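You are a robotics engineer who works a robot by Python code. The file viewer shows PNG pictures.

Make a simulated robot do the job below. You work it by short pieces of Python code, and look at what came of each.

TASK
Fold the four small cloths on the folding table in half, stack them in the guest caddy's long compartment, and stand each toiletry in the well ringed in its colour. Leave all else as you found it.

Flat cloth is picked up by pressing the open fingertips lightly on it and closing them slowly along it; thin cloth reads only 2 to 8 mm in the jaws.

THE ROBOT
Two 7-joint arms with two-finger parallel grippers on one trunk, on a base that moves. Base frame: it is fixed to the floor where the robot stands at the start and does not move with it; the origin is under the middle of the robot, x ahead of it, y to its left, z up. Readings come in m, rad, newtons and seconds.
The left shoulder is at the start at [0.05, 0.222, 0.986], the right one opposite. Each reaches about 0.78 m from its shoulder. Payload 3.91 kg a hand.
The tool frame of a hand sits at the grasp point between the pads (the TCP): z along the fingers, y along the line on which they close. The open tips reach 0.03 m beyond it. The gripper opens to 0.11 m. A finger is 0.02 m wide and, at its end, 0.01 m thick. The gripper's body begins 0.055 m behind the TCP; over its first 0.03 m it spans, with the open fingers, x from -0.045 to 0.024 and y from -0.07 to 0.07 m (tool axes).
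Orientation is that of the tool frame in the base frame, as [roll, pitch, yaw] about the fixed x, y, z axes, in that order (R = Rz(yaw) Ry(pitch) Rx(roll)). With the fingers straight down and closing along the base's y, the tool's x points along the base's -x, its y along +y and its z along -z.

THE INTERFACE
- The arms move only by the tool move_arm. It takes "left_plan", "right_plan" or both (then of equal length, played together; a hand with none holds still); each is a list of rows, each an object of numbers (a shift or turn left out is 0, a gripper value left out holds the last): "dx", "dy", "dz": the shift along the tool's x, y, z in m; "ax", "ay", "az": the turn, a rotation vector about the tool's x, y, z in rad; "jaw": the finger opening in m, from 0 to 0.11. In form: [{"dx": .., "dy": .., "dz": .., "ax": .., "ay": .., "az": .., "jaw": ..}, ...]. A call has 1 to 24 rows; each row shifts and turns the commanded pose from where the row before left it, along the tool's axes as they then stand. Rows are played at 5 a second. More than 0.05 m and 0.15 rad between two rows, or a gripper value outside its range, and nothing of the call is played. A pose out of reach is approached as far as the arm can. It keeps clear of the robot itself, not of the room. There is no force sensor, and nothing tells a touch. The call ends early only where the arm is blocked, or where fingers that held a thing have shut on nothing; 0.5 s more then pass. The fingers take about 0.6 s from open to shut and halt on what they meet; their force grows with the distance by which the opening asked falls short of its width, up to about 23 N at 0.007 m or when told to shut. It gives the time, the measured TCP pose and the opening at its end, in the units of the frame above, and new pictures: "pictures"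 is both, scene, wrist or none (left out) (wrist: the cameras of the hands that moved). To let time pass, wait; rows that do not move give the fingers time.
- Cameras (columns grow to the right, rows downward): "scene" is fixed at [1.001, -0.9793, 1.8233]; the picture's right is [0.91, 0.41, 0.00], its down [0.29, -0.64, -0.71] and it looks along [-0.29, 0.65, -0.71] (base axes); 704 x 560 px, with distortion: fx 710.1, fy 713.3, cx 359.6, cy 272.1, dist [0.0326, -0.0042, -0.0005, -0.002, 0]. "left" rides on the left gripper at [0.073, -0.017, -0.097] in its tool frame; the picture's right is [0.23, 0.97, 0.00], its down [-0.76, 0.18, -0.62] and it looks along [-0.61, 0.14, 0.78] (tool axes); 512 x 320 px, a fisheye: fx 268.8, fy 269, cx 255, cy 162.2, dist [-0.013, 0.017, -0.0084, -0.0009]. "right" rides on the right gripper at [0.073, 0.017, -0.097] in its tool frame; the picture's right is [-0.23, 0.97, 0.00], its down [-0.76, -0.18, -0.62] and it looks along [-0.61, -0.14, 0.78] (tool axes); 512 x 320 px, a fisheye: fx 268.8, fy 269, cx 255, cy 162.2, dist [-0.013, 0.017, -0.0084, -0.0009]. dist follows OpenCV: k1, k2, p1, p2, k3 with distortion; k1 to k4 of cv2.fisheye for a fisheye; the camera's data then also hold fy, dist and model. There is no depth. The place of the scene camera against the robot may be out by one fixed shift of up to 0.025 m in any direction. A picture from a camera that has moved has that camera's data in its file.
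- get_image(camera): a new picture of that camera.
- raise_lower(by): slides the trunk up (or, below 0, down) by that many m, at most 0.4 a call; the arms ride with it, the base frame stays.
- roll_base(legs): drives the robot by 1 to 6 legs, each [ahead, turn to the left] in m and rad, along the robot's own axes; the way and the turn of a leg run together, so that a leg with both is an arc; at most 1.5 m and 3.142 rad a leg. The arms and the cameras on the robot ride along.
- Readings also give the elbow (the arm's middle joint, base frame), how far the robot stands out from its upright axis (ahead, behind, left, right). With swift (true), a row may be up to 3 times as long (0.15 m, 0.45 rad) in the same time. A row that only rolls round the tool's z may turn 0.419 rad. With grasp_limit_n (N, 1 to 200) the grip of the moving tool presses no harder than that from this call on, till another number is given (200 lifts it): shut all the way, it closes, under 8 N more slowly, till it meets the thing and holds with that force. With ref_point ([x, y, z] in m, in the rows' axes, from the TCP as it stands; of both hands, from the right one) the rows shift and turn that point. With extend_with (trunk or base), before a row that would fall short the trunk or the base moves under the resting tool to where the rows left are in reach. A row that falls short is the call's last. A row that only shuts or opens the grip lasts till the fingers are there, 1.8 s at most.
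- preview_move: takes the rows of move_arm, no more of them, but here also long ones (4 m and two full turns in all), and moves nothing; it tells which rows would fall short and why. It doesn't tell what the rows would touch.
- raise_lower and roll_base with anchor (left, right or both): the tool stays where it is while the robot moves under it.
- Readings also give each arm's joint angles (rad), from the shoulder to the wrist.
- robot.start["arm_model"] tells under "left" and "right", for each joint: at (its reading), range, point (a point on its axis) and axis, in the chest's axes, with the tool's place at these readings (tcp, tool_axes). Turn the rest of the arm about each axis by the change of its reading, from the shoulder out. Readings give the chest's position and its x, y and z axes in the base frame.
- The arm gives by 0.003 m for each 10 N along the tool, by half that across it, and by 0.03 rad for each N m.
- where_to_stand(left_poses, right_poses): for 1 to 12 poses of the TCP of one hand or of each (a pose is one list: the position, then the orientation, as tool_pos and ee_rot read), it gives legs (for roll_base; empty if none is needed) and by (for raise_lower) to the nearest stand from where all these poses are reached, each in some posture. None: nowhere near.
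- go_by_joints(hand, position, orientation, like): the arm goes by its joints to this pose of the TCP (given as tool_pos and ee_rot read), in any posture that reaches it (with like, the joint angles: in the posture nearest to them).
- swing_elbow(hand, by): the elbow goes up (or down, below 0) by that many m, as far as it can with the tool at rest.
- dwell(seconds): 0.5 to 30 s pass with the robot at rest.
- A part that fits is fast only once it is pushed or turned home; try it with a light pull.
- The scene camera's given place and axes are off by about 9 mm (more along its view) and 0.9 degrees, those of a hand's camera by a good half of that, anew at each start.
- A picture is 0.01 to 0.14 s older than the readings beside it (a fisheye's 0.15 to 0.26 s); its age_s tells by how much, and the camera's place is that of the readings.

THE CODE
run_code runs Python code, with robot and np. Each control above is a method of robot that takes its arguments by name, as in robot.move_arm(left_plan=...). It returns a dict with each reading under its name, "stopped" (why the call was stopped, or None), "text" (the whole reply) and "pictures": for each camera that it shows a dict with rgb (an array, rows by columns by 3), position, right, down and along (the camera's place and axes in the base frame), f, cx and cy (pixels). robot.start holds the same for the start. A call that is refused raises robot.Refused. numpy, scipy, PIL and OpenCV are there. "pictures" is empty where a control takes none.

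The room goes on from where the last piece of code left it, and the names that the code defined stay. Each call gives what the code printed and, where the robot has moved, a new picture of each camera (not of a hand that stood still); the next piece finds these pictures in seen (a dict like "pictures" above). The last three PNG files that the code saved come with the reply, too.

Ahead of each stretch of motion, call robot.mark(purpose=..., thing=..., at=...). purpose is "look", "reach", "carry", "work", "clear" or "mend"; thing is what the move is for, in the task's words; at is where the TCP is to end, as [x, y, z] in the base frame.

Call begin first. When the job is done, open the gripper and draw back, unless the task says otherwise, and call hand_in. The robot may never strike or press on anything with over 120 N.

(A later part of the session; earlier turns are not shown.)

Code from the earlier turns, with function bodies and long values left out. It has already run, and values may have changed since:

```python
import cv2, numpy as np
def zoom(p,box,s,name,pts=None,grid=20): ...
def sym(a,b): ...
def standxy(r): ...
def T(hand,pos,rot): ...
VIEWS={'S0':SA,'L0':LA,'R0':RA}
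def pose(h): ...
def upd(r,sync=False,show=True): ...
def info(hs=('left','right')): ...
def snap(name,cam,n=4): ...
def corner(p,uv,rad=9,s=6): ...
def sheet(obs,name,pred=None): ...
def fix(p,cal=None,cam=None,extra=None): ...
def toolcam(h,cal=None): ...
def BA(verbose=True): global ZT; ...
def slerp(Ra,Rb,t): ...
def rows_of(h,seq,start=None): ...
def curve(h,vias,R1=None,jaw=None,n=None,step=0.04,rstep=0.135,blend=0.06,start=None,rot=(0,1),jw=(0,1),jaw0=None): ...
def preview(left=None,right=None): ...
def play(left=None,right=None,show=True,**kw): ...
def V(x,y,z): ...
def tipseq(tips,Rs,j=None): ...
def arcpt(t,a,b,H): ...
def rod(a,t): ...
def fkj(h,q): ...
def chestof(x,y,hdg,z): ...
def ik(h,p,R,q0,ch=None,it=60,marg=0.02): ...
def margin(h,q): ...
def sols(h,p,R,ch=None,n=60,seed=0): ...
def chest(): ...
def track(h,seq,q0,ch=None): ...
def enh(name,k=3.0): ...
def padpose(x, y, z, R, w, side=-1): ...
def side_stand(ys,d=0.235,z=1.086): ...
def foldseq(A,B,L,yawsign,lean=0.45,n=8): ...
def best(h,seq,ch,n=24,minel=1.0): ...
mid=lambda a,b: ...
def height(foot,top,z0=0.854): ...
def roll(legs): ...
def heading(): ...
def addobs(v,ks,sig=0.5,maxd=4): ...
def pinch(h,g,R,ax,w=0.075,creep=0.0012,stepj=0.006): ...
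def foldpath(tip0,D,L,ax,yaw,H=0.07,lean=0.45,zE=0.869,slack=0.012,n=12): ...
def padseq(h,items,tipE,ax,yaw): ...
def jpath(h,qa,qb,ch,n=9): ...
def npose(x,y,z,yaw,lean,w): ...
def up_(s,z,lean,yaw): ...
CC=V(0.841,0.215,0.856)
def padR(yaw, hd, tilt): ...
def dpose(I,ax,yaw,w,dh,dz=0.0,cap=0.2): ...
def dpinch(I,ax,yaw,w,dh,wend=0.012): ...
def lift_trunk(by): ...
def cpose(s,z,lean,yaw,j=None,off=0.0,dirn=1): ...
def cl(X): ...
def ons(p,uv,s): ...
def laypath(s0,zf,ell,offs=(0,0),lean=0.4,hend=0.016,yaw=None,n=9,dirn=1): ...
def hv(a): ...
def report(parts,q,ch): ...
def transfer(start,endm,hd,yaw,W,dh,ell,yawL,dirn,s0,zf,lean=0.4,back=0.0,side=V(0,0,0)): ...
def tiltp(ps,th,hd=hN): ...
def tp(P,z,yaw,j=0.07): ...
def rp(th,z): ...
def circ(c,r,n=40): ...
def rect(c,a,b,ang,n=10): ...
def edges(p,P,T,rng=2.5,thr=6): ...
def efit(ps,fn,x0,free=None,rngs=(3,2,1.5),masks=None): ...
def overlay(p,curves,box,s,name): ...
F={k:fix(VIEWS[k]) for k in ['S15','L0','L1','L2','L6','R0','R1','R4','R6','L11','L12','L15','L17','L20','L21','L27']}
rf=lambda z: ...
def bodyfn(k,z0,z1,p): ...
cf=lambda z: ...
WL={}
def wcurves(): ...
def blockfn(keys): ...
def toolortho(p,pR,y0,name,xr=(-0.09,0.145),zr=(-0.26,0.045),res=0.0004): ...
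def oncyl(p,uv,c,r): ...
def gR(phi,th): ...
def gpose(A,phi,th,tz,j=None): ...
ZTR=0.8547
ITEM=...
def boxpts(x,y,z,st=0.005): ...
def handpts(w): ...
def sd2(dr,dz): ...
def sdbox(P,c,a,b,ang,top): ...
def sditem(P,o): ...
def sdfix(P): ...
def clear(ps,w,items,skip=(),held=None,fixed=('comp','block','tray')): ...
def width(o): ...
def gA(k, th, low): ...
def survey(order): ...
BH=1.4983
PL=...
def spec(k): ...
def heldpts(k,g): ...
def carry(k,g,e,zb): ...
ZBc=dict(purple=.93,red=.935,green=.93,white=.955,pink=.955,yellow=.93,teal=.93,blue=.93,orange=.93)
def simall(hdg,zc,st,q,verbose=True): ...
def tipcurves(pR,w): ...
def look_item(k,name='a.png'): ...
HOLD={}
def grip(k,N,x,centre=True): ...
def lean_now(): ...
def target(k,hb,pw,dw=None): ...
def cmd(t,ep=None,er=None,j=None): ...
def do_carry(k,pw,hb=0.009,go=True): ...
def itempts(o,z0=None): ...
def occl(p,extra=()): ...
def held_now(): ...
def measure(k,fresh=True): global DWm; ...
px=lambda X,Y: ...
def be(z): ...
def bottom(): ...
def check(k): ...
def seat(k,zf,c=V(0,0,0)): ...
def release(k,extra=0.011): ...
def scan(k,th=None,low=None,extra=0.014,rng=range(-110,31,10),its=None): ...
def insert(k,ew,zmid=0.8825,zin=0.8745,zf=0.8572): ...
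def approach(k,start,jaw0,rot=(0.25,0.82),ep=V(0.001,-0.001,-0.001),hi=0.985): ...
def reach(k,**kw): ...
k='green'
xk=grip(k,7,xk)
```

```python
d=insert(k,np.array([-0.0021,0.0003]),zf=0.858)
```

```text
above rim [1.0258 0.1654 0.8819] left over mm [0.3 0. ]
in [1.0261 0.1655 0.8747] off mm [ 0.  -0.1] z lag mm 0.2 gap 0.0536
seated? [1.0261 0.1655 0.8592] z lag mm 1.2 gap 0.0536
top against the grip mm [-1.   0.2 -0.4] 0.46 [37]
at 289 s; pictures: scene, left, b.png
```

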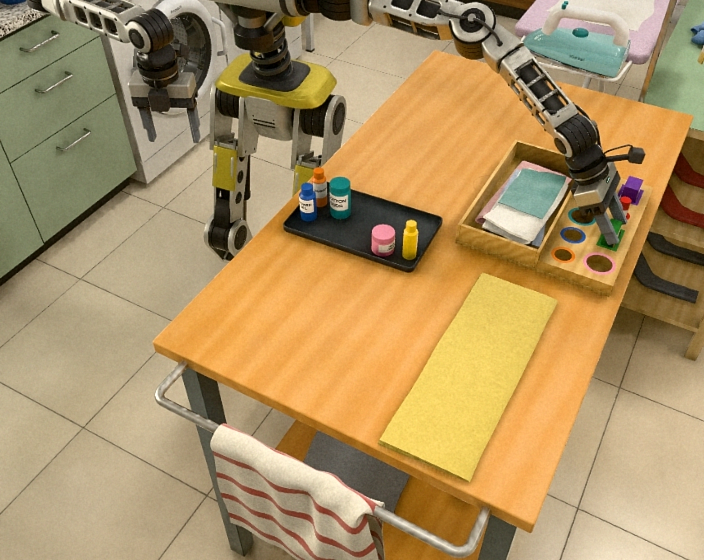

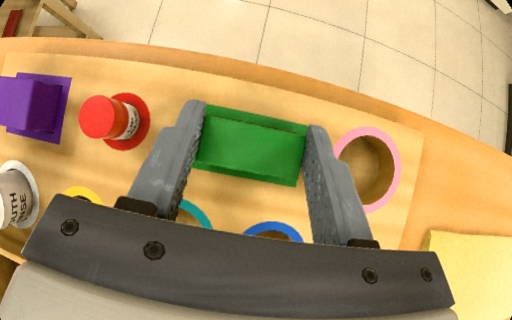

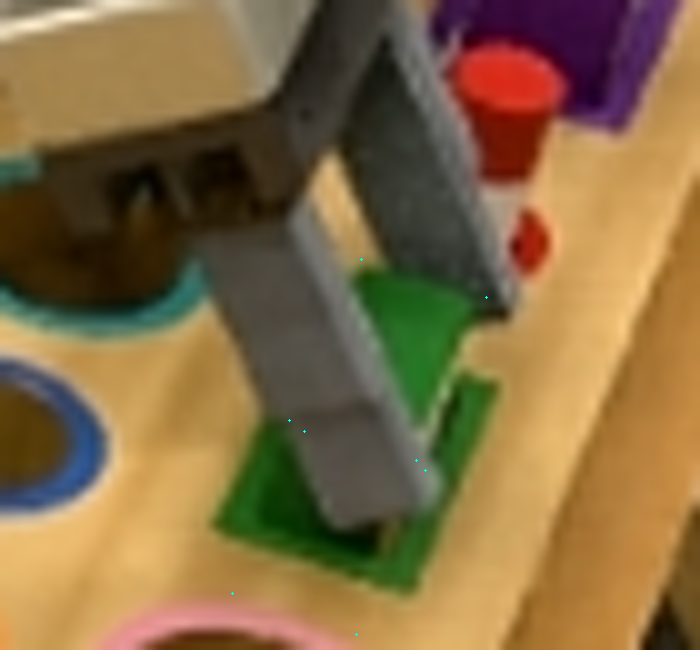

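```python
release('green',0.012);PL['pink']=(40,.881,-38,-15);ITEM['pink']['c']=ITEM['pink']['c']+[0.0008,0.0006];scan('pink',rng=range(-90,11,10))
xk=reach('pink',ep=V(0.002,-0.003,-0.0014),rot=(0.25,0.8),hi=0.985)
zoom(snap('tmps','scene',6),(560,140,670,280),6,'b.png',grid=10)
```

```text
gap 0.0657
-90 -0.005 yellow; -80 -0.005 yellow; -70 -0.001 yellow; -60 -0.003 yellow; -50 0.000 yellow; -40 0.007 yellow; -30 0.013 yellow; -20 0.013 tray; -10 0.013 tray; 0 0.013 tray; 10 0.013 tray; 
16 clear start ['0.006 green', '0.024 green', '0.055 red', '0.060 comp'] rest 0.019 yellow end ['0.012 yellow', '0.008 pink', '0.008 pink', '0.008 pink']
every row is in reach
t 292.8 stopped None base [0.1433, 0.3539, -1.508] chest [0.1462, 0.3526, 1.1862]
  left [ 0.6155 -0.0182  0.9116] err mm [ 2.7 -2.4 -0.2] rot [-0.008 -0.005  0.013] gap 0.0597 q [1.538, 1.419, -2.021, 2.101, 0.562, -1.276, -1.278] elb [0.666, 0.274, 1.175]
pink top [ 0.6217 -0.0228  0.8987  0.022 ] res 0.12 [40] shift mm [-0.3  1.5] in tool [-2.5 -0.1 14.8]
at 293 s; pictures: scene, left, a.png, b.png
```

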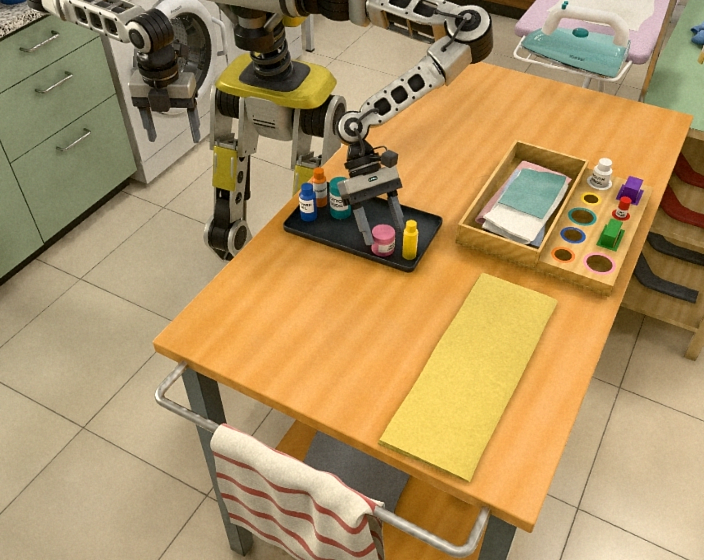

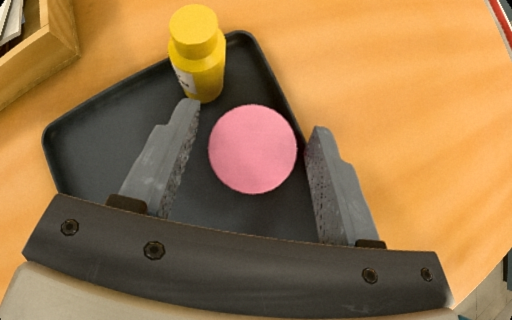

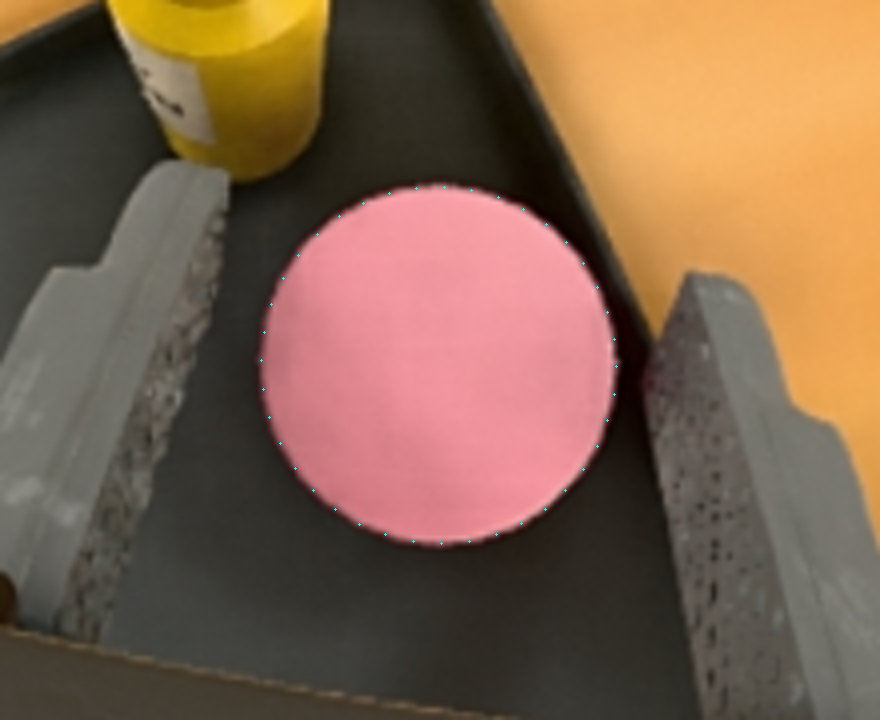

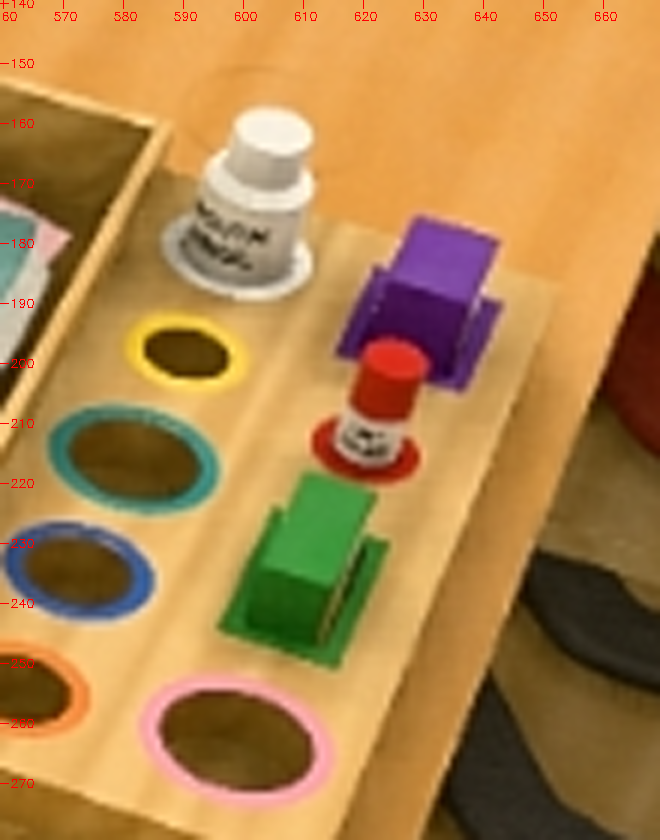

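```python
k='pink';ITEM[k]['rc']=0.022;xk=grip(k,8,xk);EP=V(0.0012,0.0012,0.0014);ER=V(-0.008,-0.005,0.015);DW=np.array([-0.0006,0.0012])
assert abs(HOLD['gap']-width(ITEM[k]))<0.004
ZBc['pink']=0.958;ca=do_carry(k,np.radians(-15),hb=0.010,go=False)
H=heldpts(k,pose('left'));assert min(clear(s,width(ITEM[k]),ITEM,skip=[k],held=H) for s in ca)[0]>0.007
ca=do_carry(k,np.radians(-15),hb=0.010)
ew=measure(k)
```

```text
t 294.6 stopped None base [0.1433, 0.3539, -1.508] chest [0.1461, 0.3526, 1.1862]
  left [ 0.6158 -0.0188  0.9117] err mm [ 3.  -3.  -0.1] rot [-0.008 -0.005  0.013] gap 0.0441 q [1.536, 1.419, -2.018, 2.1, 0.564, -1.276, -1.279] elb [0.666, 0.273, 1.175]
pink top [ 0.6225 -0.0235  0.8987  0.0222] res 0.15 [40] shift mm [ 0.8 -0.6] in tool [-2.3 -0.4 15.2]
18 clear 0.012 yellow rim 0.046
every row is in reach
18 clear 0.012 yellow rim 0.046
every row is in reach
t 299.0 stopped None base [0.1433, 0.3539, -1.508] chest [0.1462, 0.3525, 1.1862]
  left [1.0126 0.0863 0.9447] err mm [1.6 1.7 1.1] rot [-0.001 -0.003  0.006] gap 0.0441 q [1.396, 1.429, -1.88, 0.654, 1.506, -0.653, -2.466] elb [0.666, 0.277, 1.17]
top slip mm [-0.   0.1 -0. ] 0.41 [38] tilt mrad [ 2.1 -7.4]
block 2dof [-0.1 -0.1] 0.13  4dof [-0.1 -0.2 -0.1  2.4] 0.14 [30] -> well shift [ 0.2 -0.2]
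bottom [1.0204 0.0848 0.8877] to go (wrist) mm [ 0.5 -2.1] yaw to go mrad 
x to go (scene) mm 0.1 0.31 [19]
at 299 s; pictures: scene, left, a.png, b.png
```

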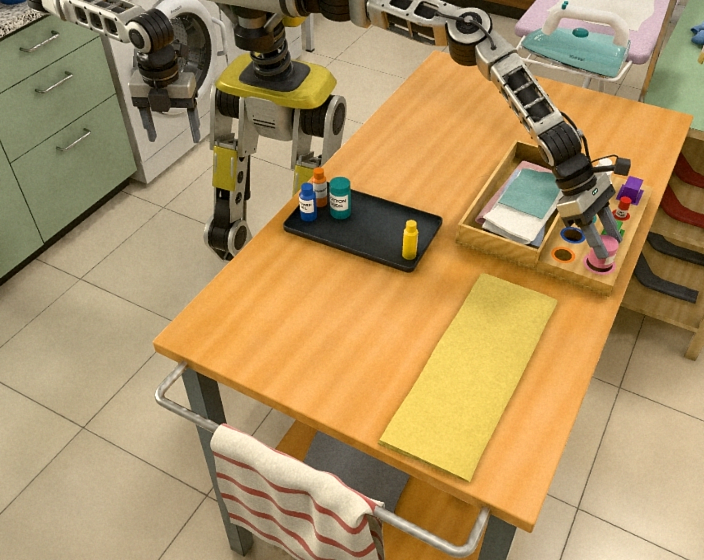

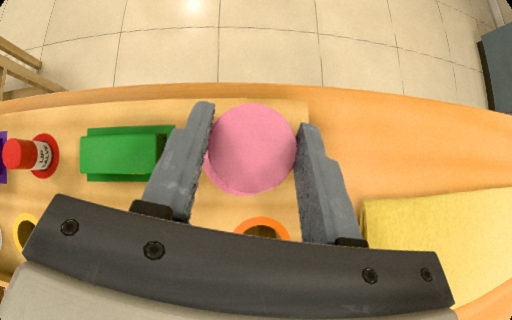

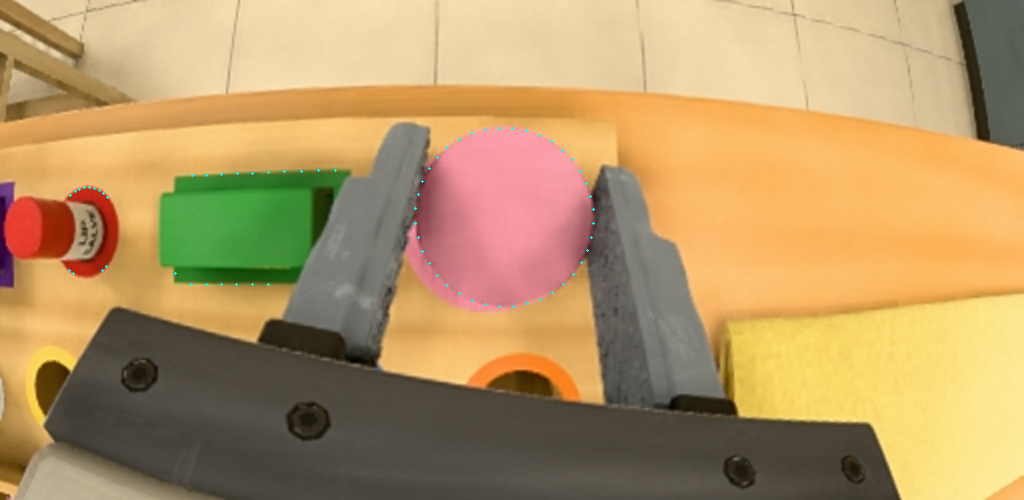

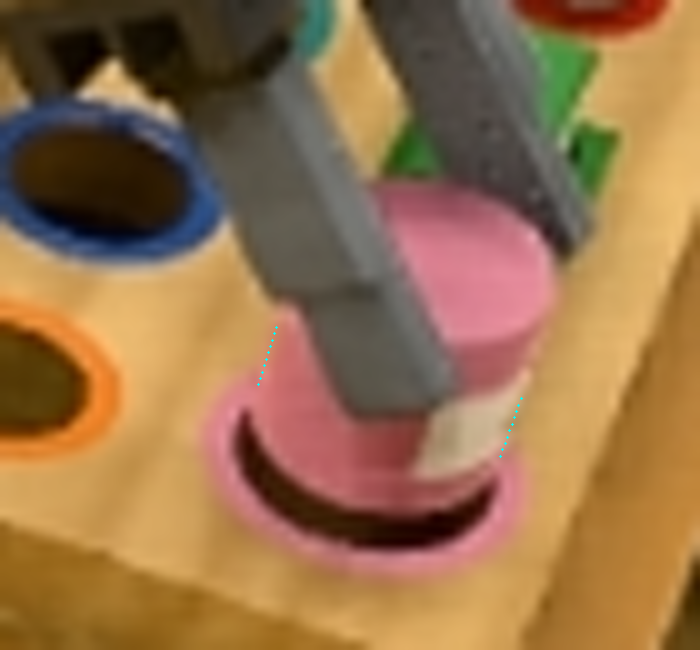

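```python
p=fix(VIEWS['Lh']);o,up,top=held_now();M=occl(p,[])
def arcfit(p,c,r,a0,a1,free=(0,1),z=0.879):
    def fn(q):
        a=np.radians(np.linspace(a0,a1,25));return np.c_[q[0]+q[2]*np.cos(a),q[1]+q[2]*np.sin(a),np.full(25,z)],np.c_[-np.sin(a),np.cos(a),0*a]
    x,m,n=efit([p],fn,[c[0],c[1],r],free=list(free),rngs=(2.5,1.5));return x,m,n,fn(x)[0]
ro=efit([F['S15']],cf,[*WL['orange'][:3],0.0223],free=[3],rngs=(1,1))[0][3];rp_=efit([F['S15']],cf,[*WL['pink'][:3],0.0295],free=[3],rngs=(1,1))[0][3];print(ro,rp_)
A=arcfit(p,WL['orange'],ro,-75,45);print('orange outer',((A[0][:2]-WL['orange'][:2])*1000).round(1),A[1:3])
B=arcfit(p,WL['pink'],rp_,100,175);print('pink outer',((B[0][:2]-WL['pink'][:2])*1000).round(1),B[1:3])
def endfn(q):
    t=np.linspace(0.075,0.15,20)[:,None] if q[1]>0 else np.linspace(0.128,0.215,20)[:,None]
    return V(*CC[:2],0.879)+hv(BH)*q[0]+hv(BH-np.pi/2)*t,np.tile(hv(BH-np.pi/2),(20,1))
for nm,pp in(('S15',F['S15']),('L15',F['L15']),('now',p)):
    x,m,n=efit([pp],endfn,[-0.163,-1],free=[0],rngs=(4,2,1.5));print(nm,'block end s',round(x[0],4),round(m,2),n)
overlay(p,[A[3],B[3],endfn(x)[0]],(170,80,350,260),5,'a.png');
```

```text
0.02238193069706088 0.03017057072883114
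orange outer [0.4 1.1] (0.07053465361275886, [25])
pink outer [0.7 0.9] (0.09415929429065073, [23])
S15 block end s -0.165 0.06 [20]
L15 block end s -0.1632 0.11 [20]
now block end s -0.1637 0.25 [12]
at 299 s; pictures: a.png
```

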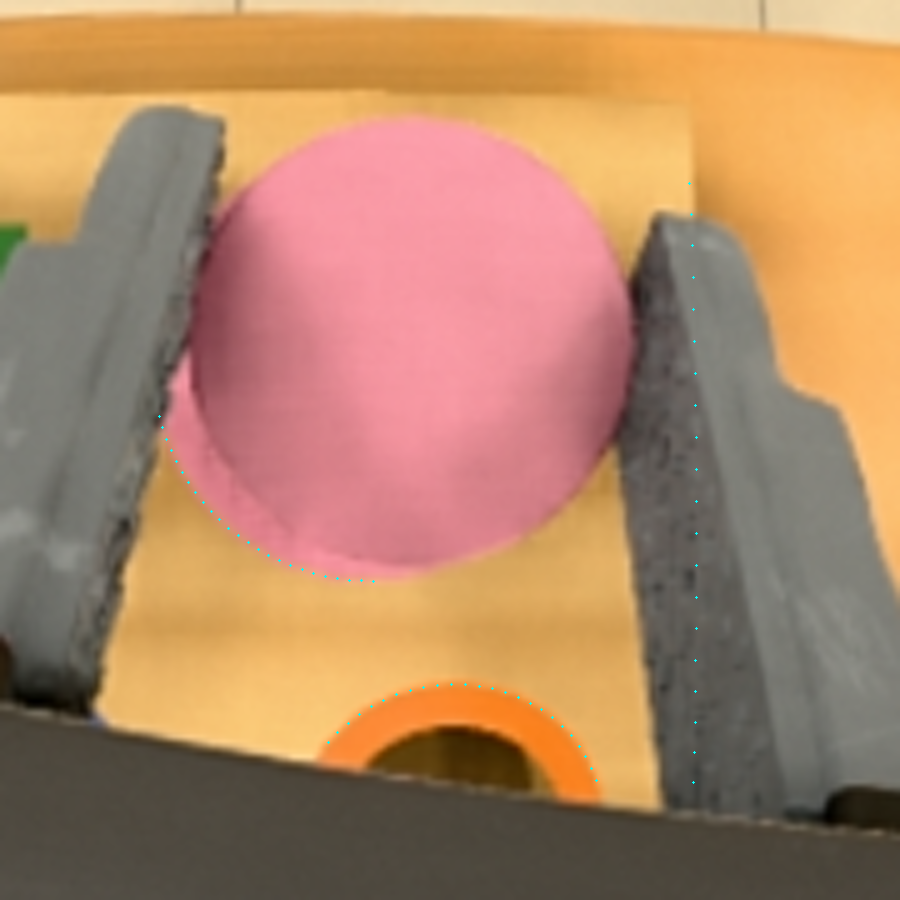

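```python
d=insert(k,np.array([0.0004,-0.0011]),zf=0.858)
```

```text
above rim [1.0211 0.0843 0.8826] left over mm [-0.3 -0.6]
in [1.0211 0.0836 0.8746] off mm [-0.3  0. ] z lag mm 0.1 gap 0.0441
seated? [1.0206 0.0837 0.8595] z lag mm 1.5 gap 0.0441
top against the grip mm [-0.   0.   0.9] 0.21 [38]
at 302 s; pictures: scene, left, b.png
```

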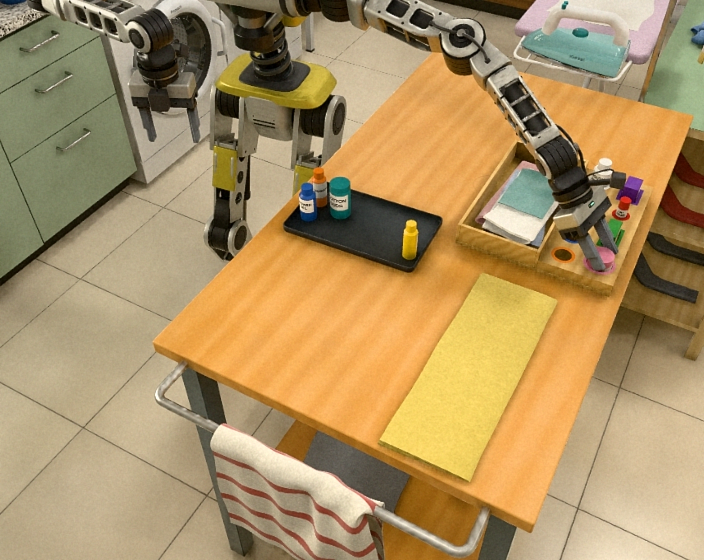

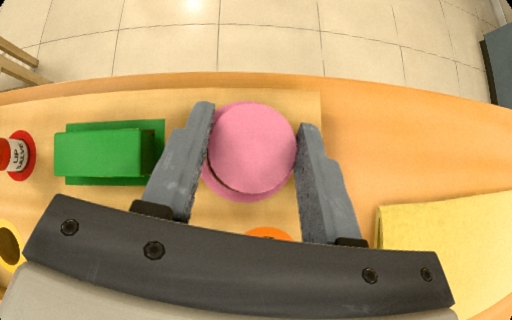

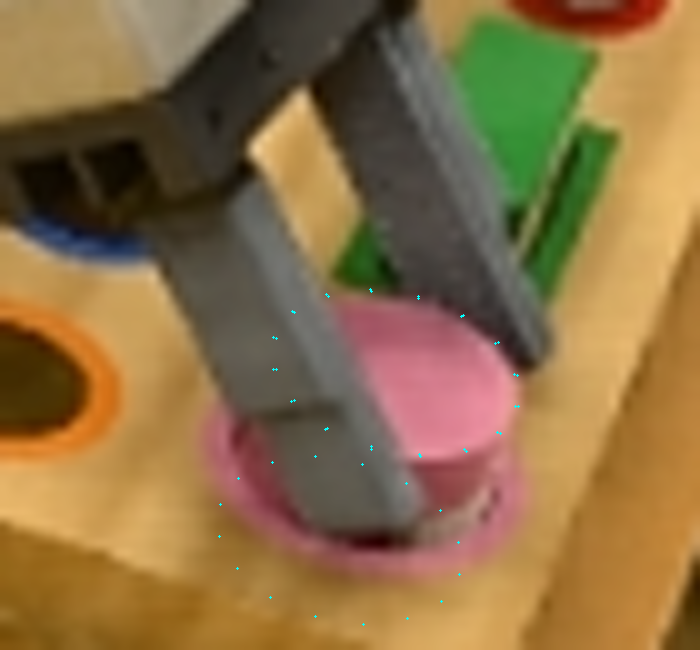

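```python
release('pink',0.011);PL['yellow']=(23,.889,-20,-5);ITEM['yellow']['c']=ITEM['yellow']['c']+[0.0008,0.0012]
xk=reach('yellow',ep=V(0.003,-0.002,-0.001),rot=(0.25,0.8),hi=0.99)
zoom(snap('tmps','scene',6),(550,140,670,290),6,'b.png',grid=10)
```

```text
gap 0.0551
14 clear start ['0.005 pink', '0.023 pink', '0.052 green', '0.065 comp'] rest 0.023 yellow end ['0.011 yellow', '0.008 yellow', '0.008 yellow', '0.008 yellow']
every row is in reach
t 305.7 stopped None base [0.1433, 0.3539, -1.508] chest [0.1462, 0.3525, 1.1861]
  left [ 0.6761 -0.0188  0.9213] err mm [ 2.9 -1.7 -0.2] rot [-0.004 -0.002  0.011] gap 0.0433 q [1.492, 1.435, -1.784, 1.782, 1.075, -1.293, -1.496] elb [0.667, 0.277, 1.177]
yellow top [ 0.6774 -0.0194  0.937   0.0093] res 0.17 [37] shift mm [ 1.2 -0.3] in tool [  7.5   0.2 -13.8]
at 306 s; pictures: scene, left, a.png, b.png
```

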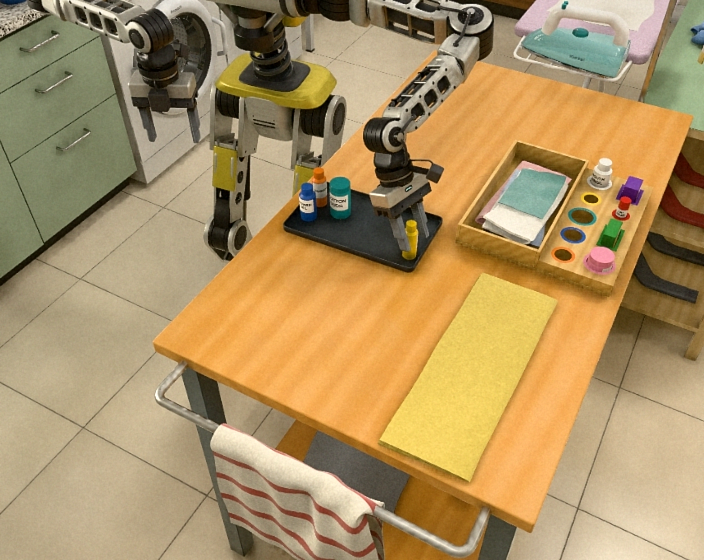

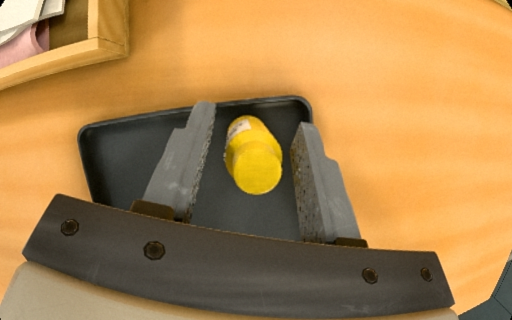

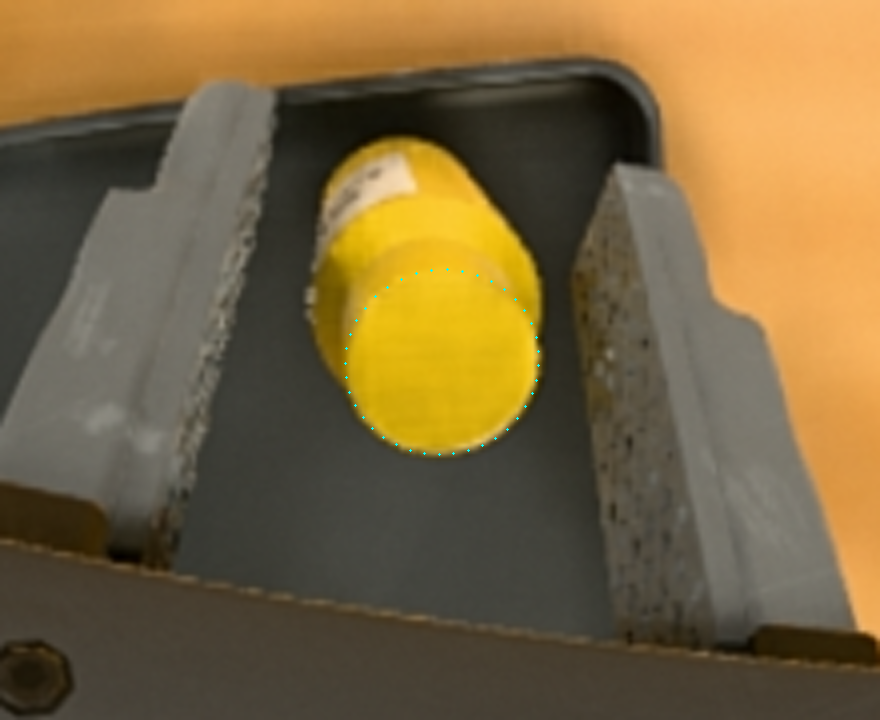

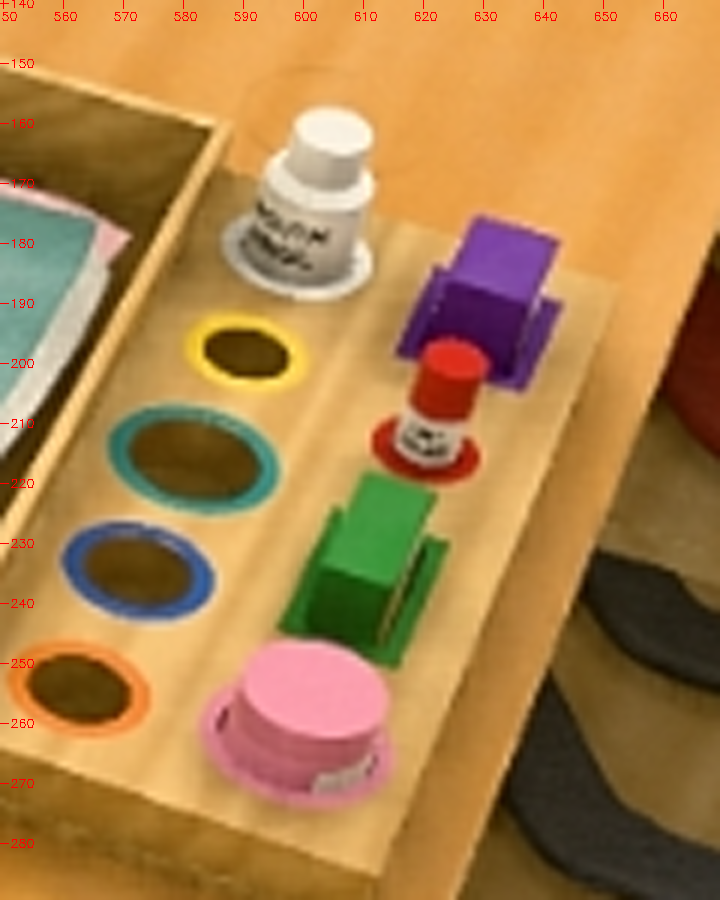

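```python
def foot(k):
    """bottom centre from its front arc, with the bottle still standing on the tray"""
    p=fix(VIEWS['Lg']);o=ITEM[k];c=HOLD['x'][:2];d=p['position'][:2]-c;a0=np.degrees(np.arctan2(d[1],d[0]))
    A=arcfit(p,c,o['r'],a0-55,a0+55,z=ZTR+0.001);print('foot against top mm',((A[0][:2]-c)*1000).round(1),round(A[1],2),A[2]);return A
k='yellow';ITEM[k]['rc']=0.0094;xk=grip(k,7,xk);A=foot(k);EP=V(-0.0005,0.0015,0.0003);ER=V(-0.002,-0.006,0.011);DW=np.array([-0.0007,0.0018])
assert abs(HOLD['gap']-width(ITEM[k]))<0.004
ca=do_carry(k,np.radians(-5),hb=0.010)
ew=measure(k)
```

```text
t 307.5 stopped None base [0.1433, 0.3539, -1.508] chest [0.1461, 0.3526, 1.1861]
  left [ 0.6759 -0.0188  0.9222] err mm [ 2.7 -1.7  0.7] rot [-0.004 -0.002  0.011] gap 0.0262 q [1.492, 1.435, -1.78, 1.784, 1.077, -1.295, -1.497] elb [0.667, 0.277, 1.177]
yellow top [ 0.6766 -0.0191  0.937   0.0096] res 0.13 [37] shift mm [-0.8  0.3] in tool [  6.6   0.1 -13.3]
foot against top mm [-0.  -0.4] 0.14 [24]
16 clear 0.026 white rim 0.020
every row is in reach
t 311.2 stopped None base [0.1433, 0.3539, -1.508] chest [0.1462, 0.3526, 1.1863]
  left [0.9656 0.2703 0.9554] err mm [-0.4  1.3  0.2] rot [-0.007 -0.008  0.014] gap 0.0262 q [1.698, 1.957, -1.822, 1.07, 1.365, -1.087, -2.529] elb [0.648, 0.428, 1.169]
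top slip mm [0.2 0.1 0.1] 0.28 [38] tilt mrad [-1.6  5.3]
block 2dof [-0.5  1.6] 0.37  4dof [-0.7  1.1 -1.2  4.3] 0.14 [143] -> well shift [-1.  1.]
bottom [0.9667 0.2696 0.8879] to go (wrist) mm [-0.7 -0.1] yaw to go mrad 
x to go (scene) mm 0.5 0.27 [20]
at 311 s; pictures: scene, left, a.png, b.png
```

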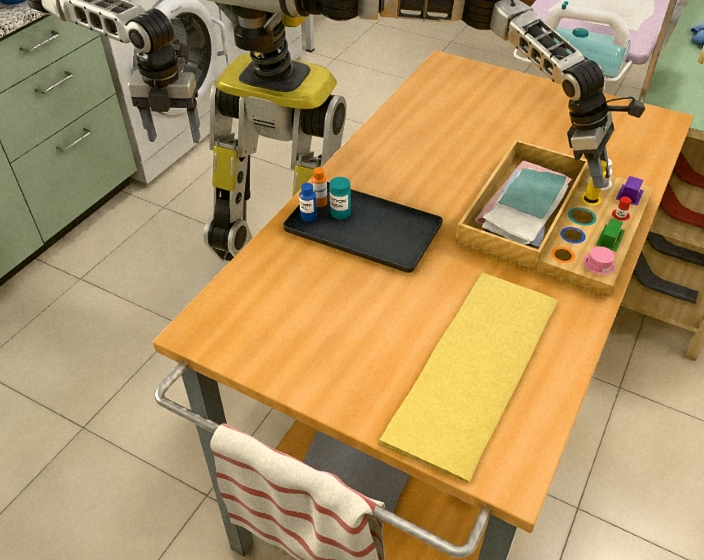

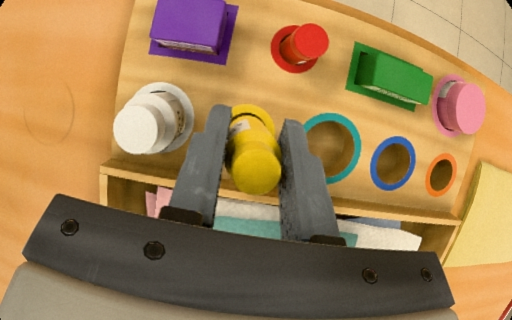

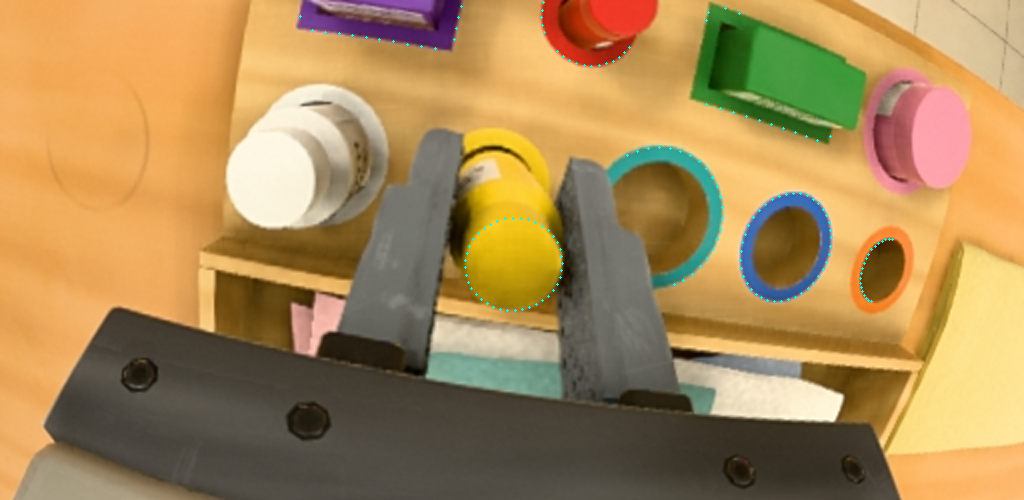

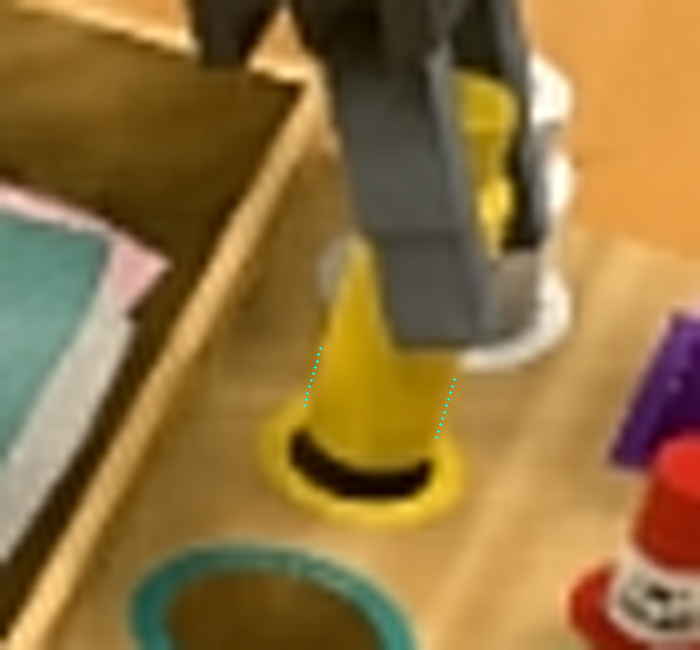

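```python
d=insert(k,np.array([-0.0001,0.0002]),zf=0.8582)
```

```text
above rim [0.9661 0.2706 0.8828] left over mm [ 0.5 -0.7]
in [0.9668 0.2702 0.8739] off mm [-0.2 -0.3] z lag mm -0.6 gap 0.0262
seated? [0.9671 0.27   0.8587] z lag mm 0.5 gap 0.0262
top against the grip mm [0.3 0.5 1.5] 0.21 [40]
at 314 s; pictures: scene, left, b.png
```

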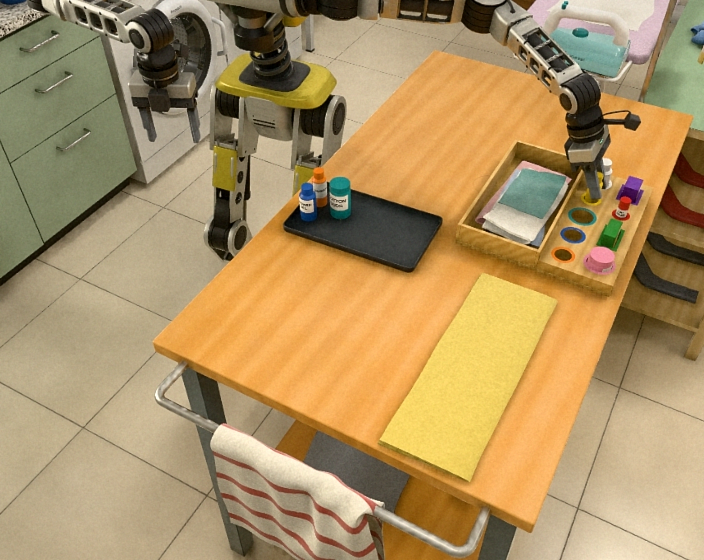

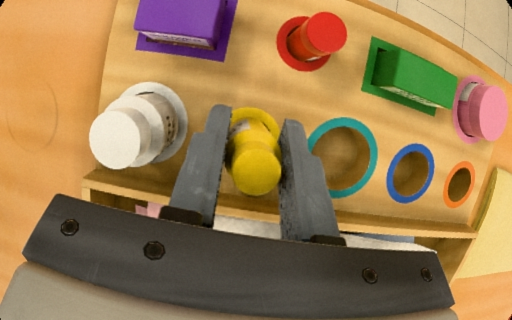

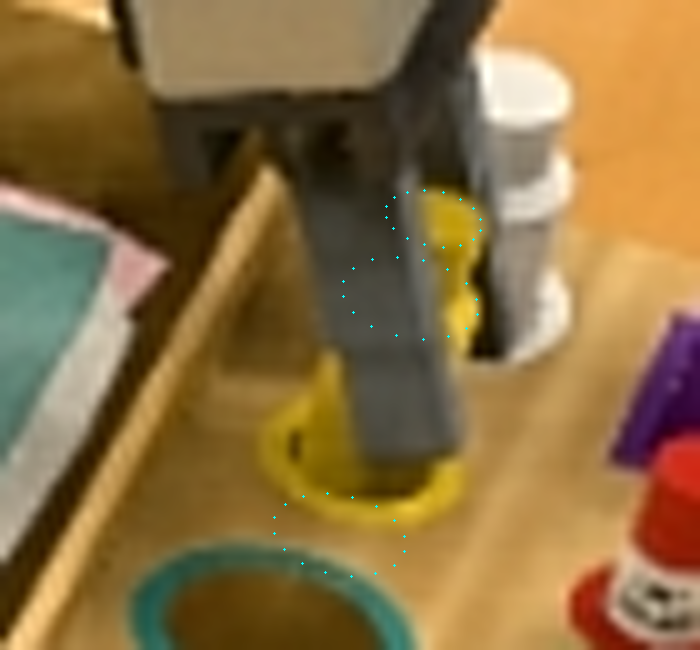

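```python
release('yellow',0.012);PL['teal']=(23,.895,-14,-6);ITEM['teal']['c']=ITEM['teal']['c']+[0.0008,0.001];scan('teal',rng=range(-50,11,10),extra=0.015)
xk=reach('teal',ep=V(0.002,-0.003,-0.0014),rot=(0.25,0.8),hi=0.99)
zoom(snap('tmps','scene',6),(550,140,670,290),6,'b.png',grid=10)
```

```text
gap 0.0384
-50 0.007 blue; -40 0.007 blue; -30 0.010 blue; -20 0.014 blue; -10 0.020 blue; 0 0.027 orange; 10 0.023 orange; 
18 clear start ['0.006 yellow', '0.010 yellow', '0.031 yellow', '0.057 yellow'] rest 0.024 teal end ['0.008 teal', '0.008 teal', '0.008 teal', '0.008 teal']
every row is in reach
t 318.3 stopped None base [0.1433, 0.3539, -1.508] chest [0.1462, 0.3526, 1.1861]
  left [0.4986 0.0385 0.9276] err mm [ 2.1 -4.1 -0.3] rot [-0.007 -0.005  0.01 ] gap 0.0555 q [1.457, 1.241, -1.789, 2.29, 1.035, -1.641, -0.77] elb [0.653, 0.222, 1.169]
teal top [0.4986 0.0396 0.9328 0.0204] res 0.15 [39] shift mm [0.1 0. ] in tool [ 1.9 -1.1 -4.8]
at 318 s; pictures: scene, left, a.png, b.png
```

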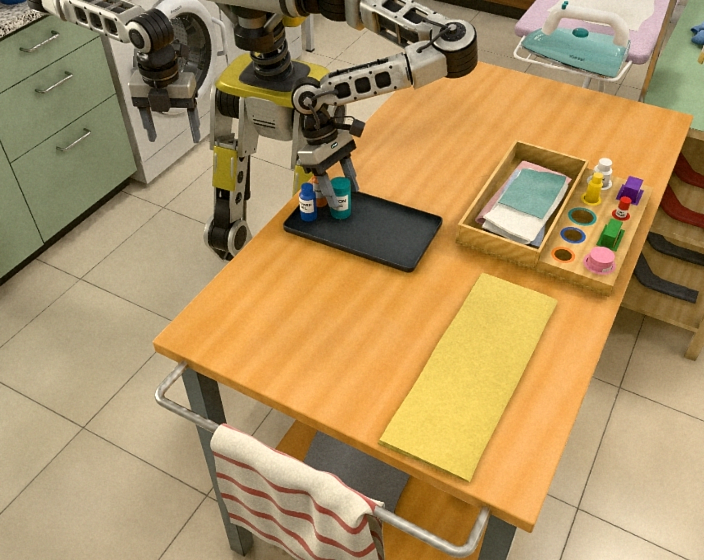

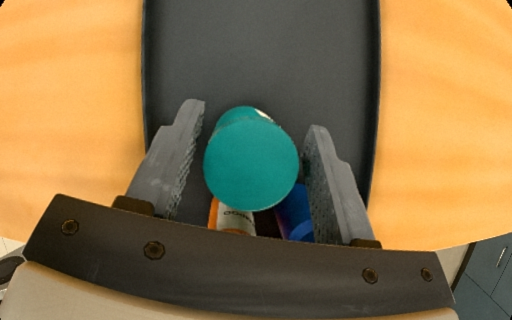

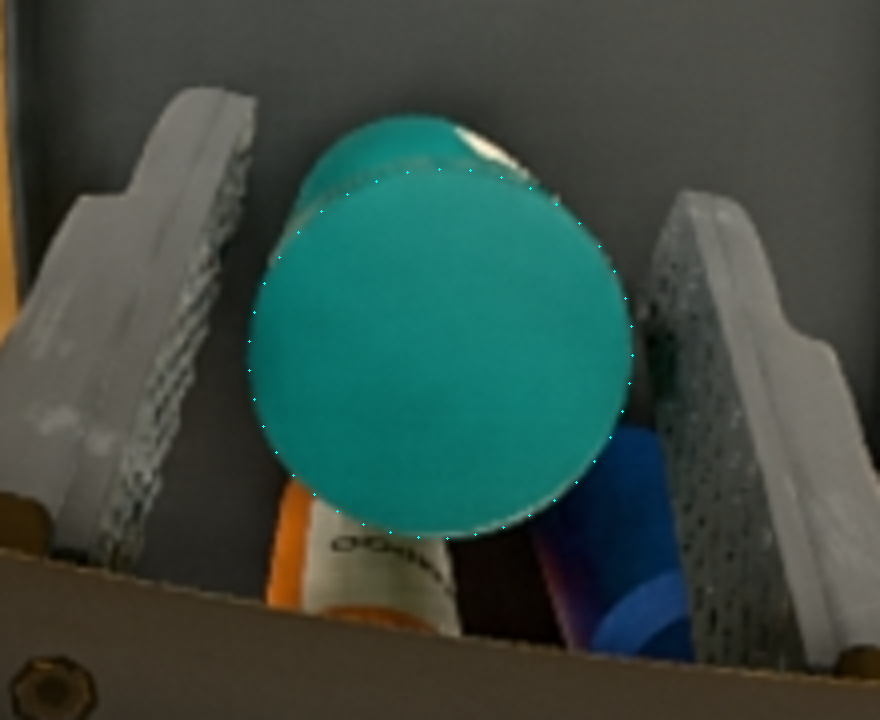

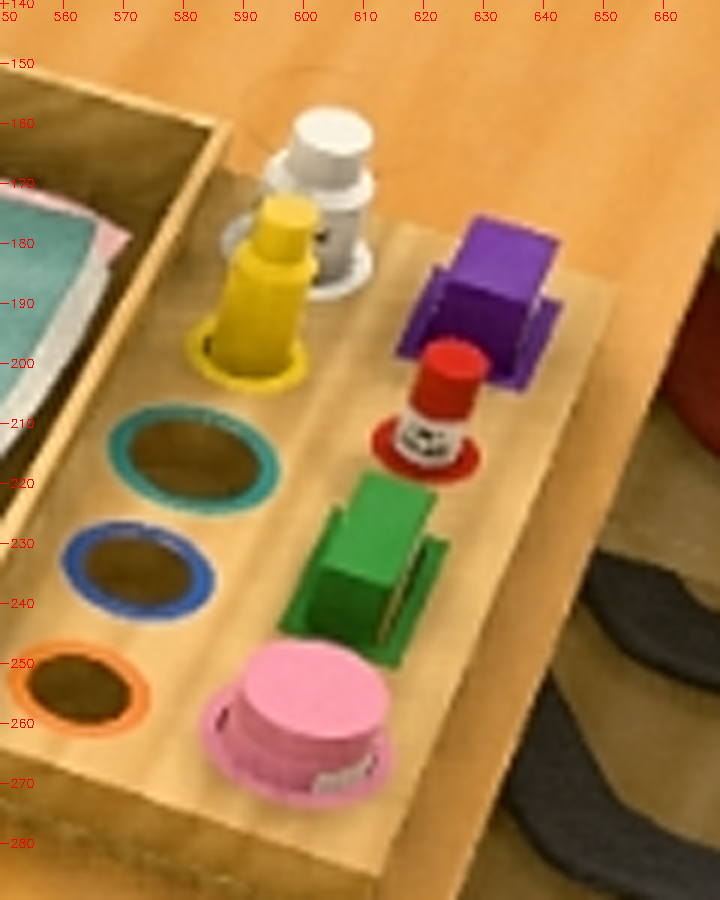

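```python
k='teal';ITEM[k]['rc']=0.0204;xk=grip(k,7,xk);A=foot(k);EP=V(0.0,0.0016,0.0003);ER=V(-0.005,-0.007,0.013);DW=np.array([-0.0004,0.0013])
assert abs(HOLD['gap']-width(ITEM[k]))<0.004
ca=do_carry(k,np.radians(-6),hb=0.010,go=False)
H=heldpts(k,pose('left'));assert min(clear(s,width(ITEM[k]),ITEM,skip=[k],held=H) for s in ca)[0]>0.007
ca=do_carry(k,np.radians(-6),hb=0.010)
ew=measure(k)
```

```text
t 319.9 stopped None base [0.1433, 0.3539, -1.508] chest [0.1461, 0.3526, 1.1861]
  left [0.4985 0.0384 0.9276] err mm [ 2.  -4.2 -0.3] rot [-0.007 -0.005  0.01 ] gap 0.0414 q [1.457, 1.243, -1.789, 2.29, 1.035, -1.641, -0.77] elb [0.653, 0.222, 1.169]
teal top [0.4978 0.0385 0.9328 0.0207] res 0.39 [39] shift mm [-0.8 -1.1] in tool [ 1.4  0.1 -5. ]
foot against top mm [-0.1  0.1] 0.05 [24]
19 clear 0.016 item-orange rim 0.017
every row is in reach
19 clear 0.016 item-orange rim 0.017
every row is in reach
t 324.2 stopped None base [0.1433, 0.3539, -1.508] chest [0.1462, 0.3526, 1.1855]
  left [0.9637 0.2067 0.9608] err mm [1.1 1.9 0.2] rot [-0.001 -0.002  0.011] gap 0.0414 q [1.597, 1.805, -1.782, 1.019, 1.403, -1.087, -2.45] elb [0.661, 0.386, 1.18]
top slip mm [ 0.3 -0.1  0.1] 0.57 [38] tilt mrad [ 4.7 -3.8]
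block 2dof [-0.   1.8] 0.48  4dof [-0.3  1.2 -1.9  4.6] 0.21 [127] -> well shift [-0.3  1.1]
bottom [0.963  0.2071 0.8879] to go (wrist) mm [-0.9 -0.9] yaw to go mrad 
x to go (scene) mm -0.3 0.15 [17]
at 324 s; pictures: scene, left, a.png, b.png
```

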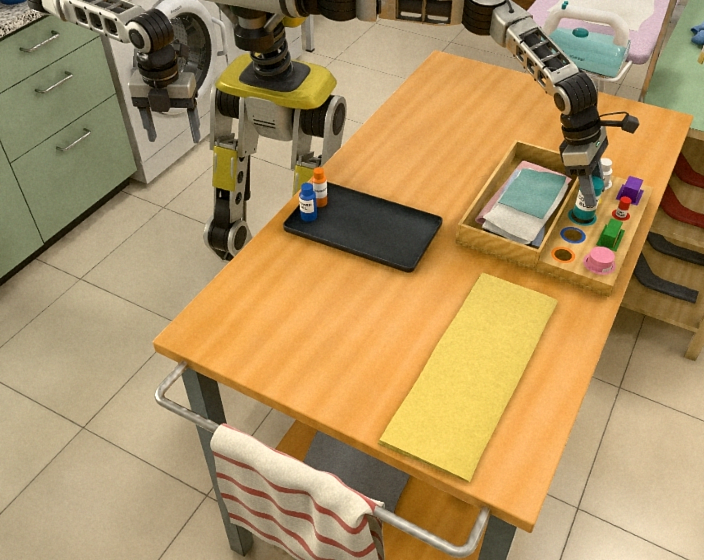

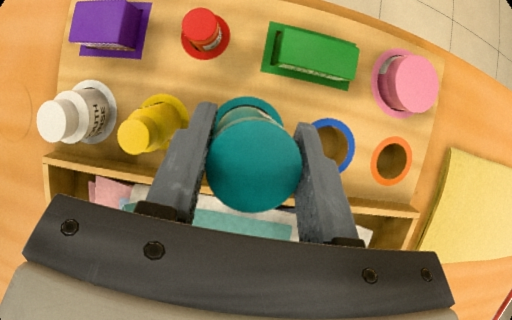

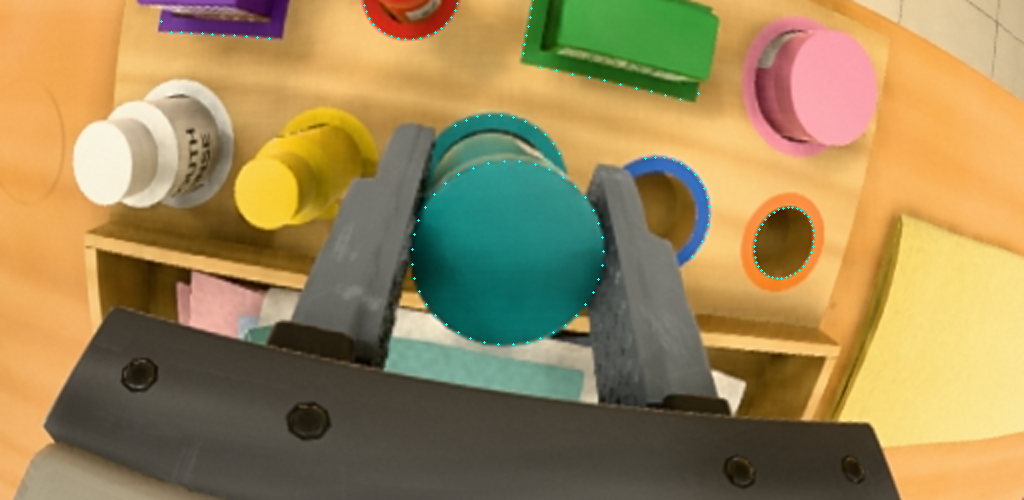

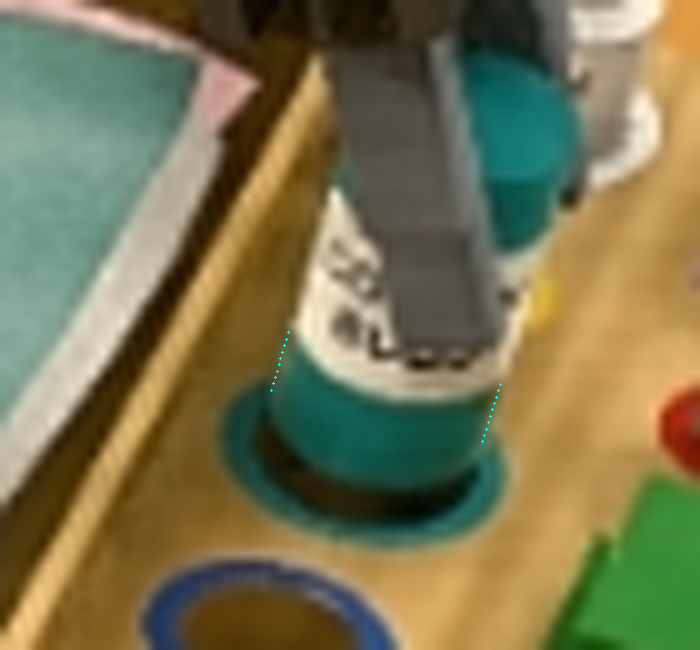

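```python
d=insert(k,np.array([-0.0006,-0.0009]),zf=0.8582)
```

```text
above rim [0.9617 0.2066 0.8826] left over mm [ 0.7 -0.4]
in [0.9624 0.2059 0.8748] off mm [0.  0.3] z lag mm 0.3 gap 0.0414
seated? [0.9624 0.2056 0.859 ] z lag mm 0.8 gap 0.0414
top against the grip mm [0.2 0.1 1.4] 0.23 [35]
at 327 s; pictures: scene, left, b.png
```

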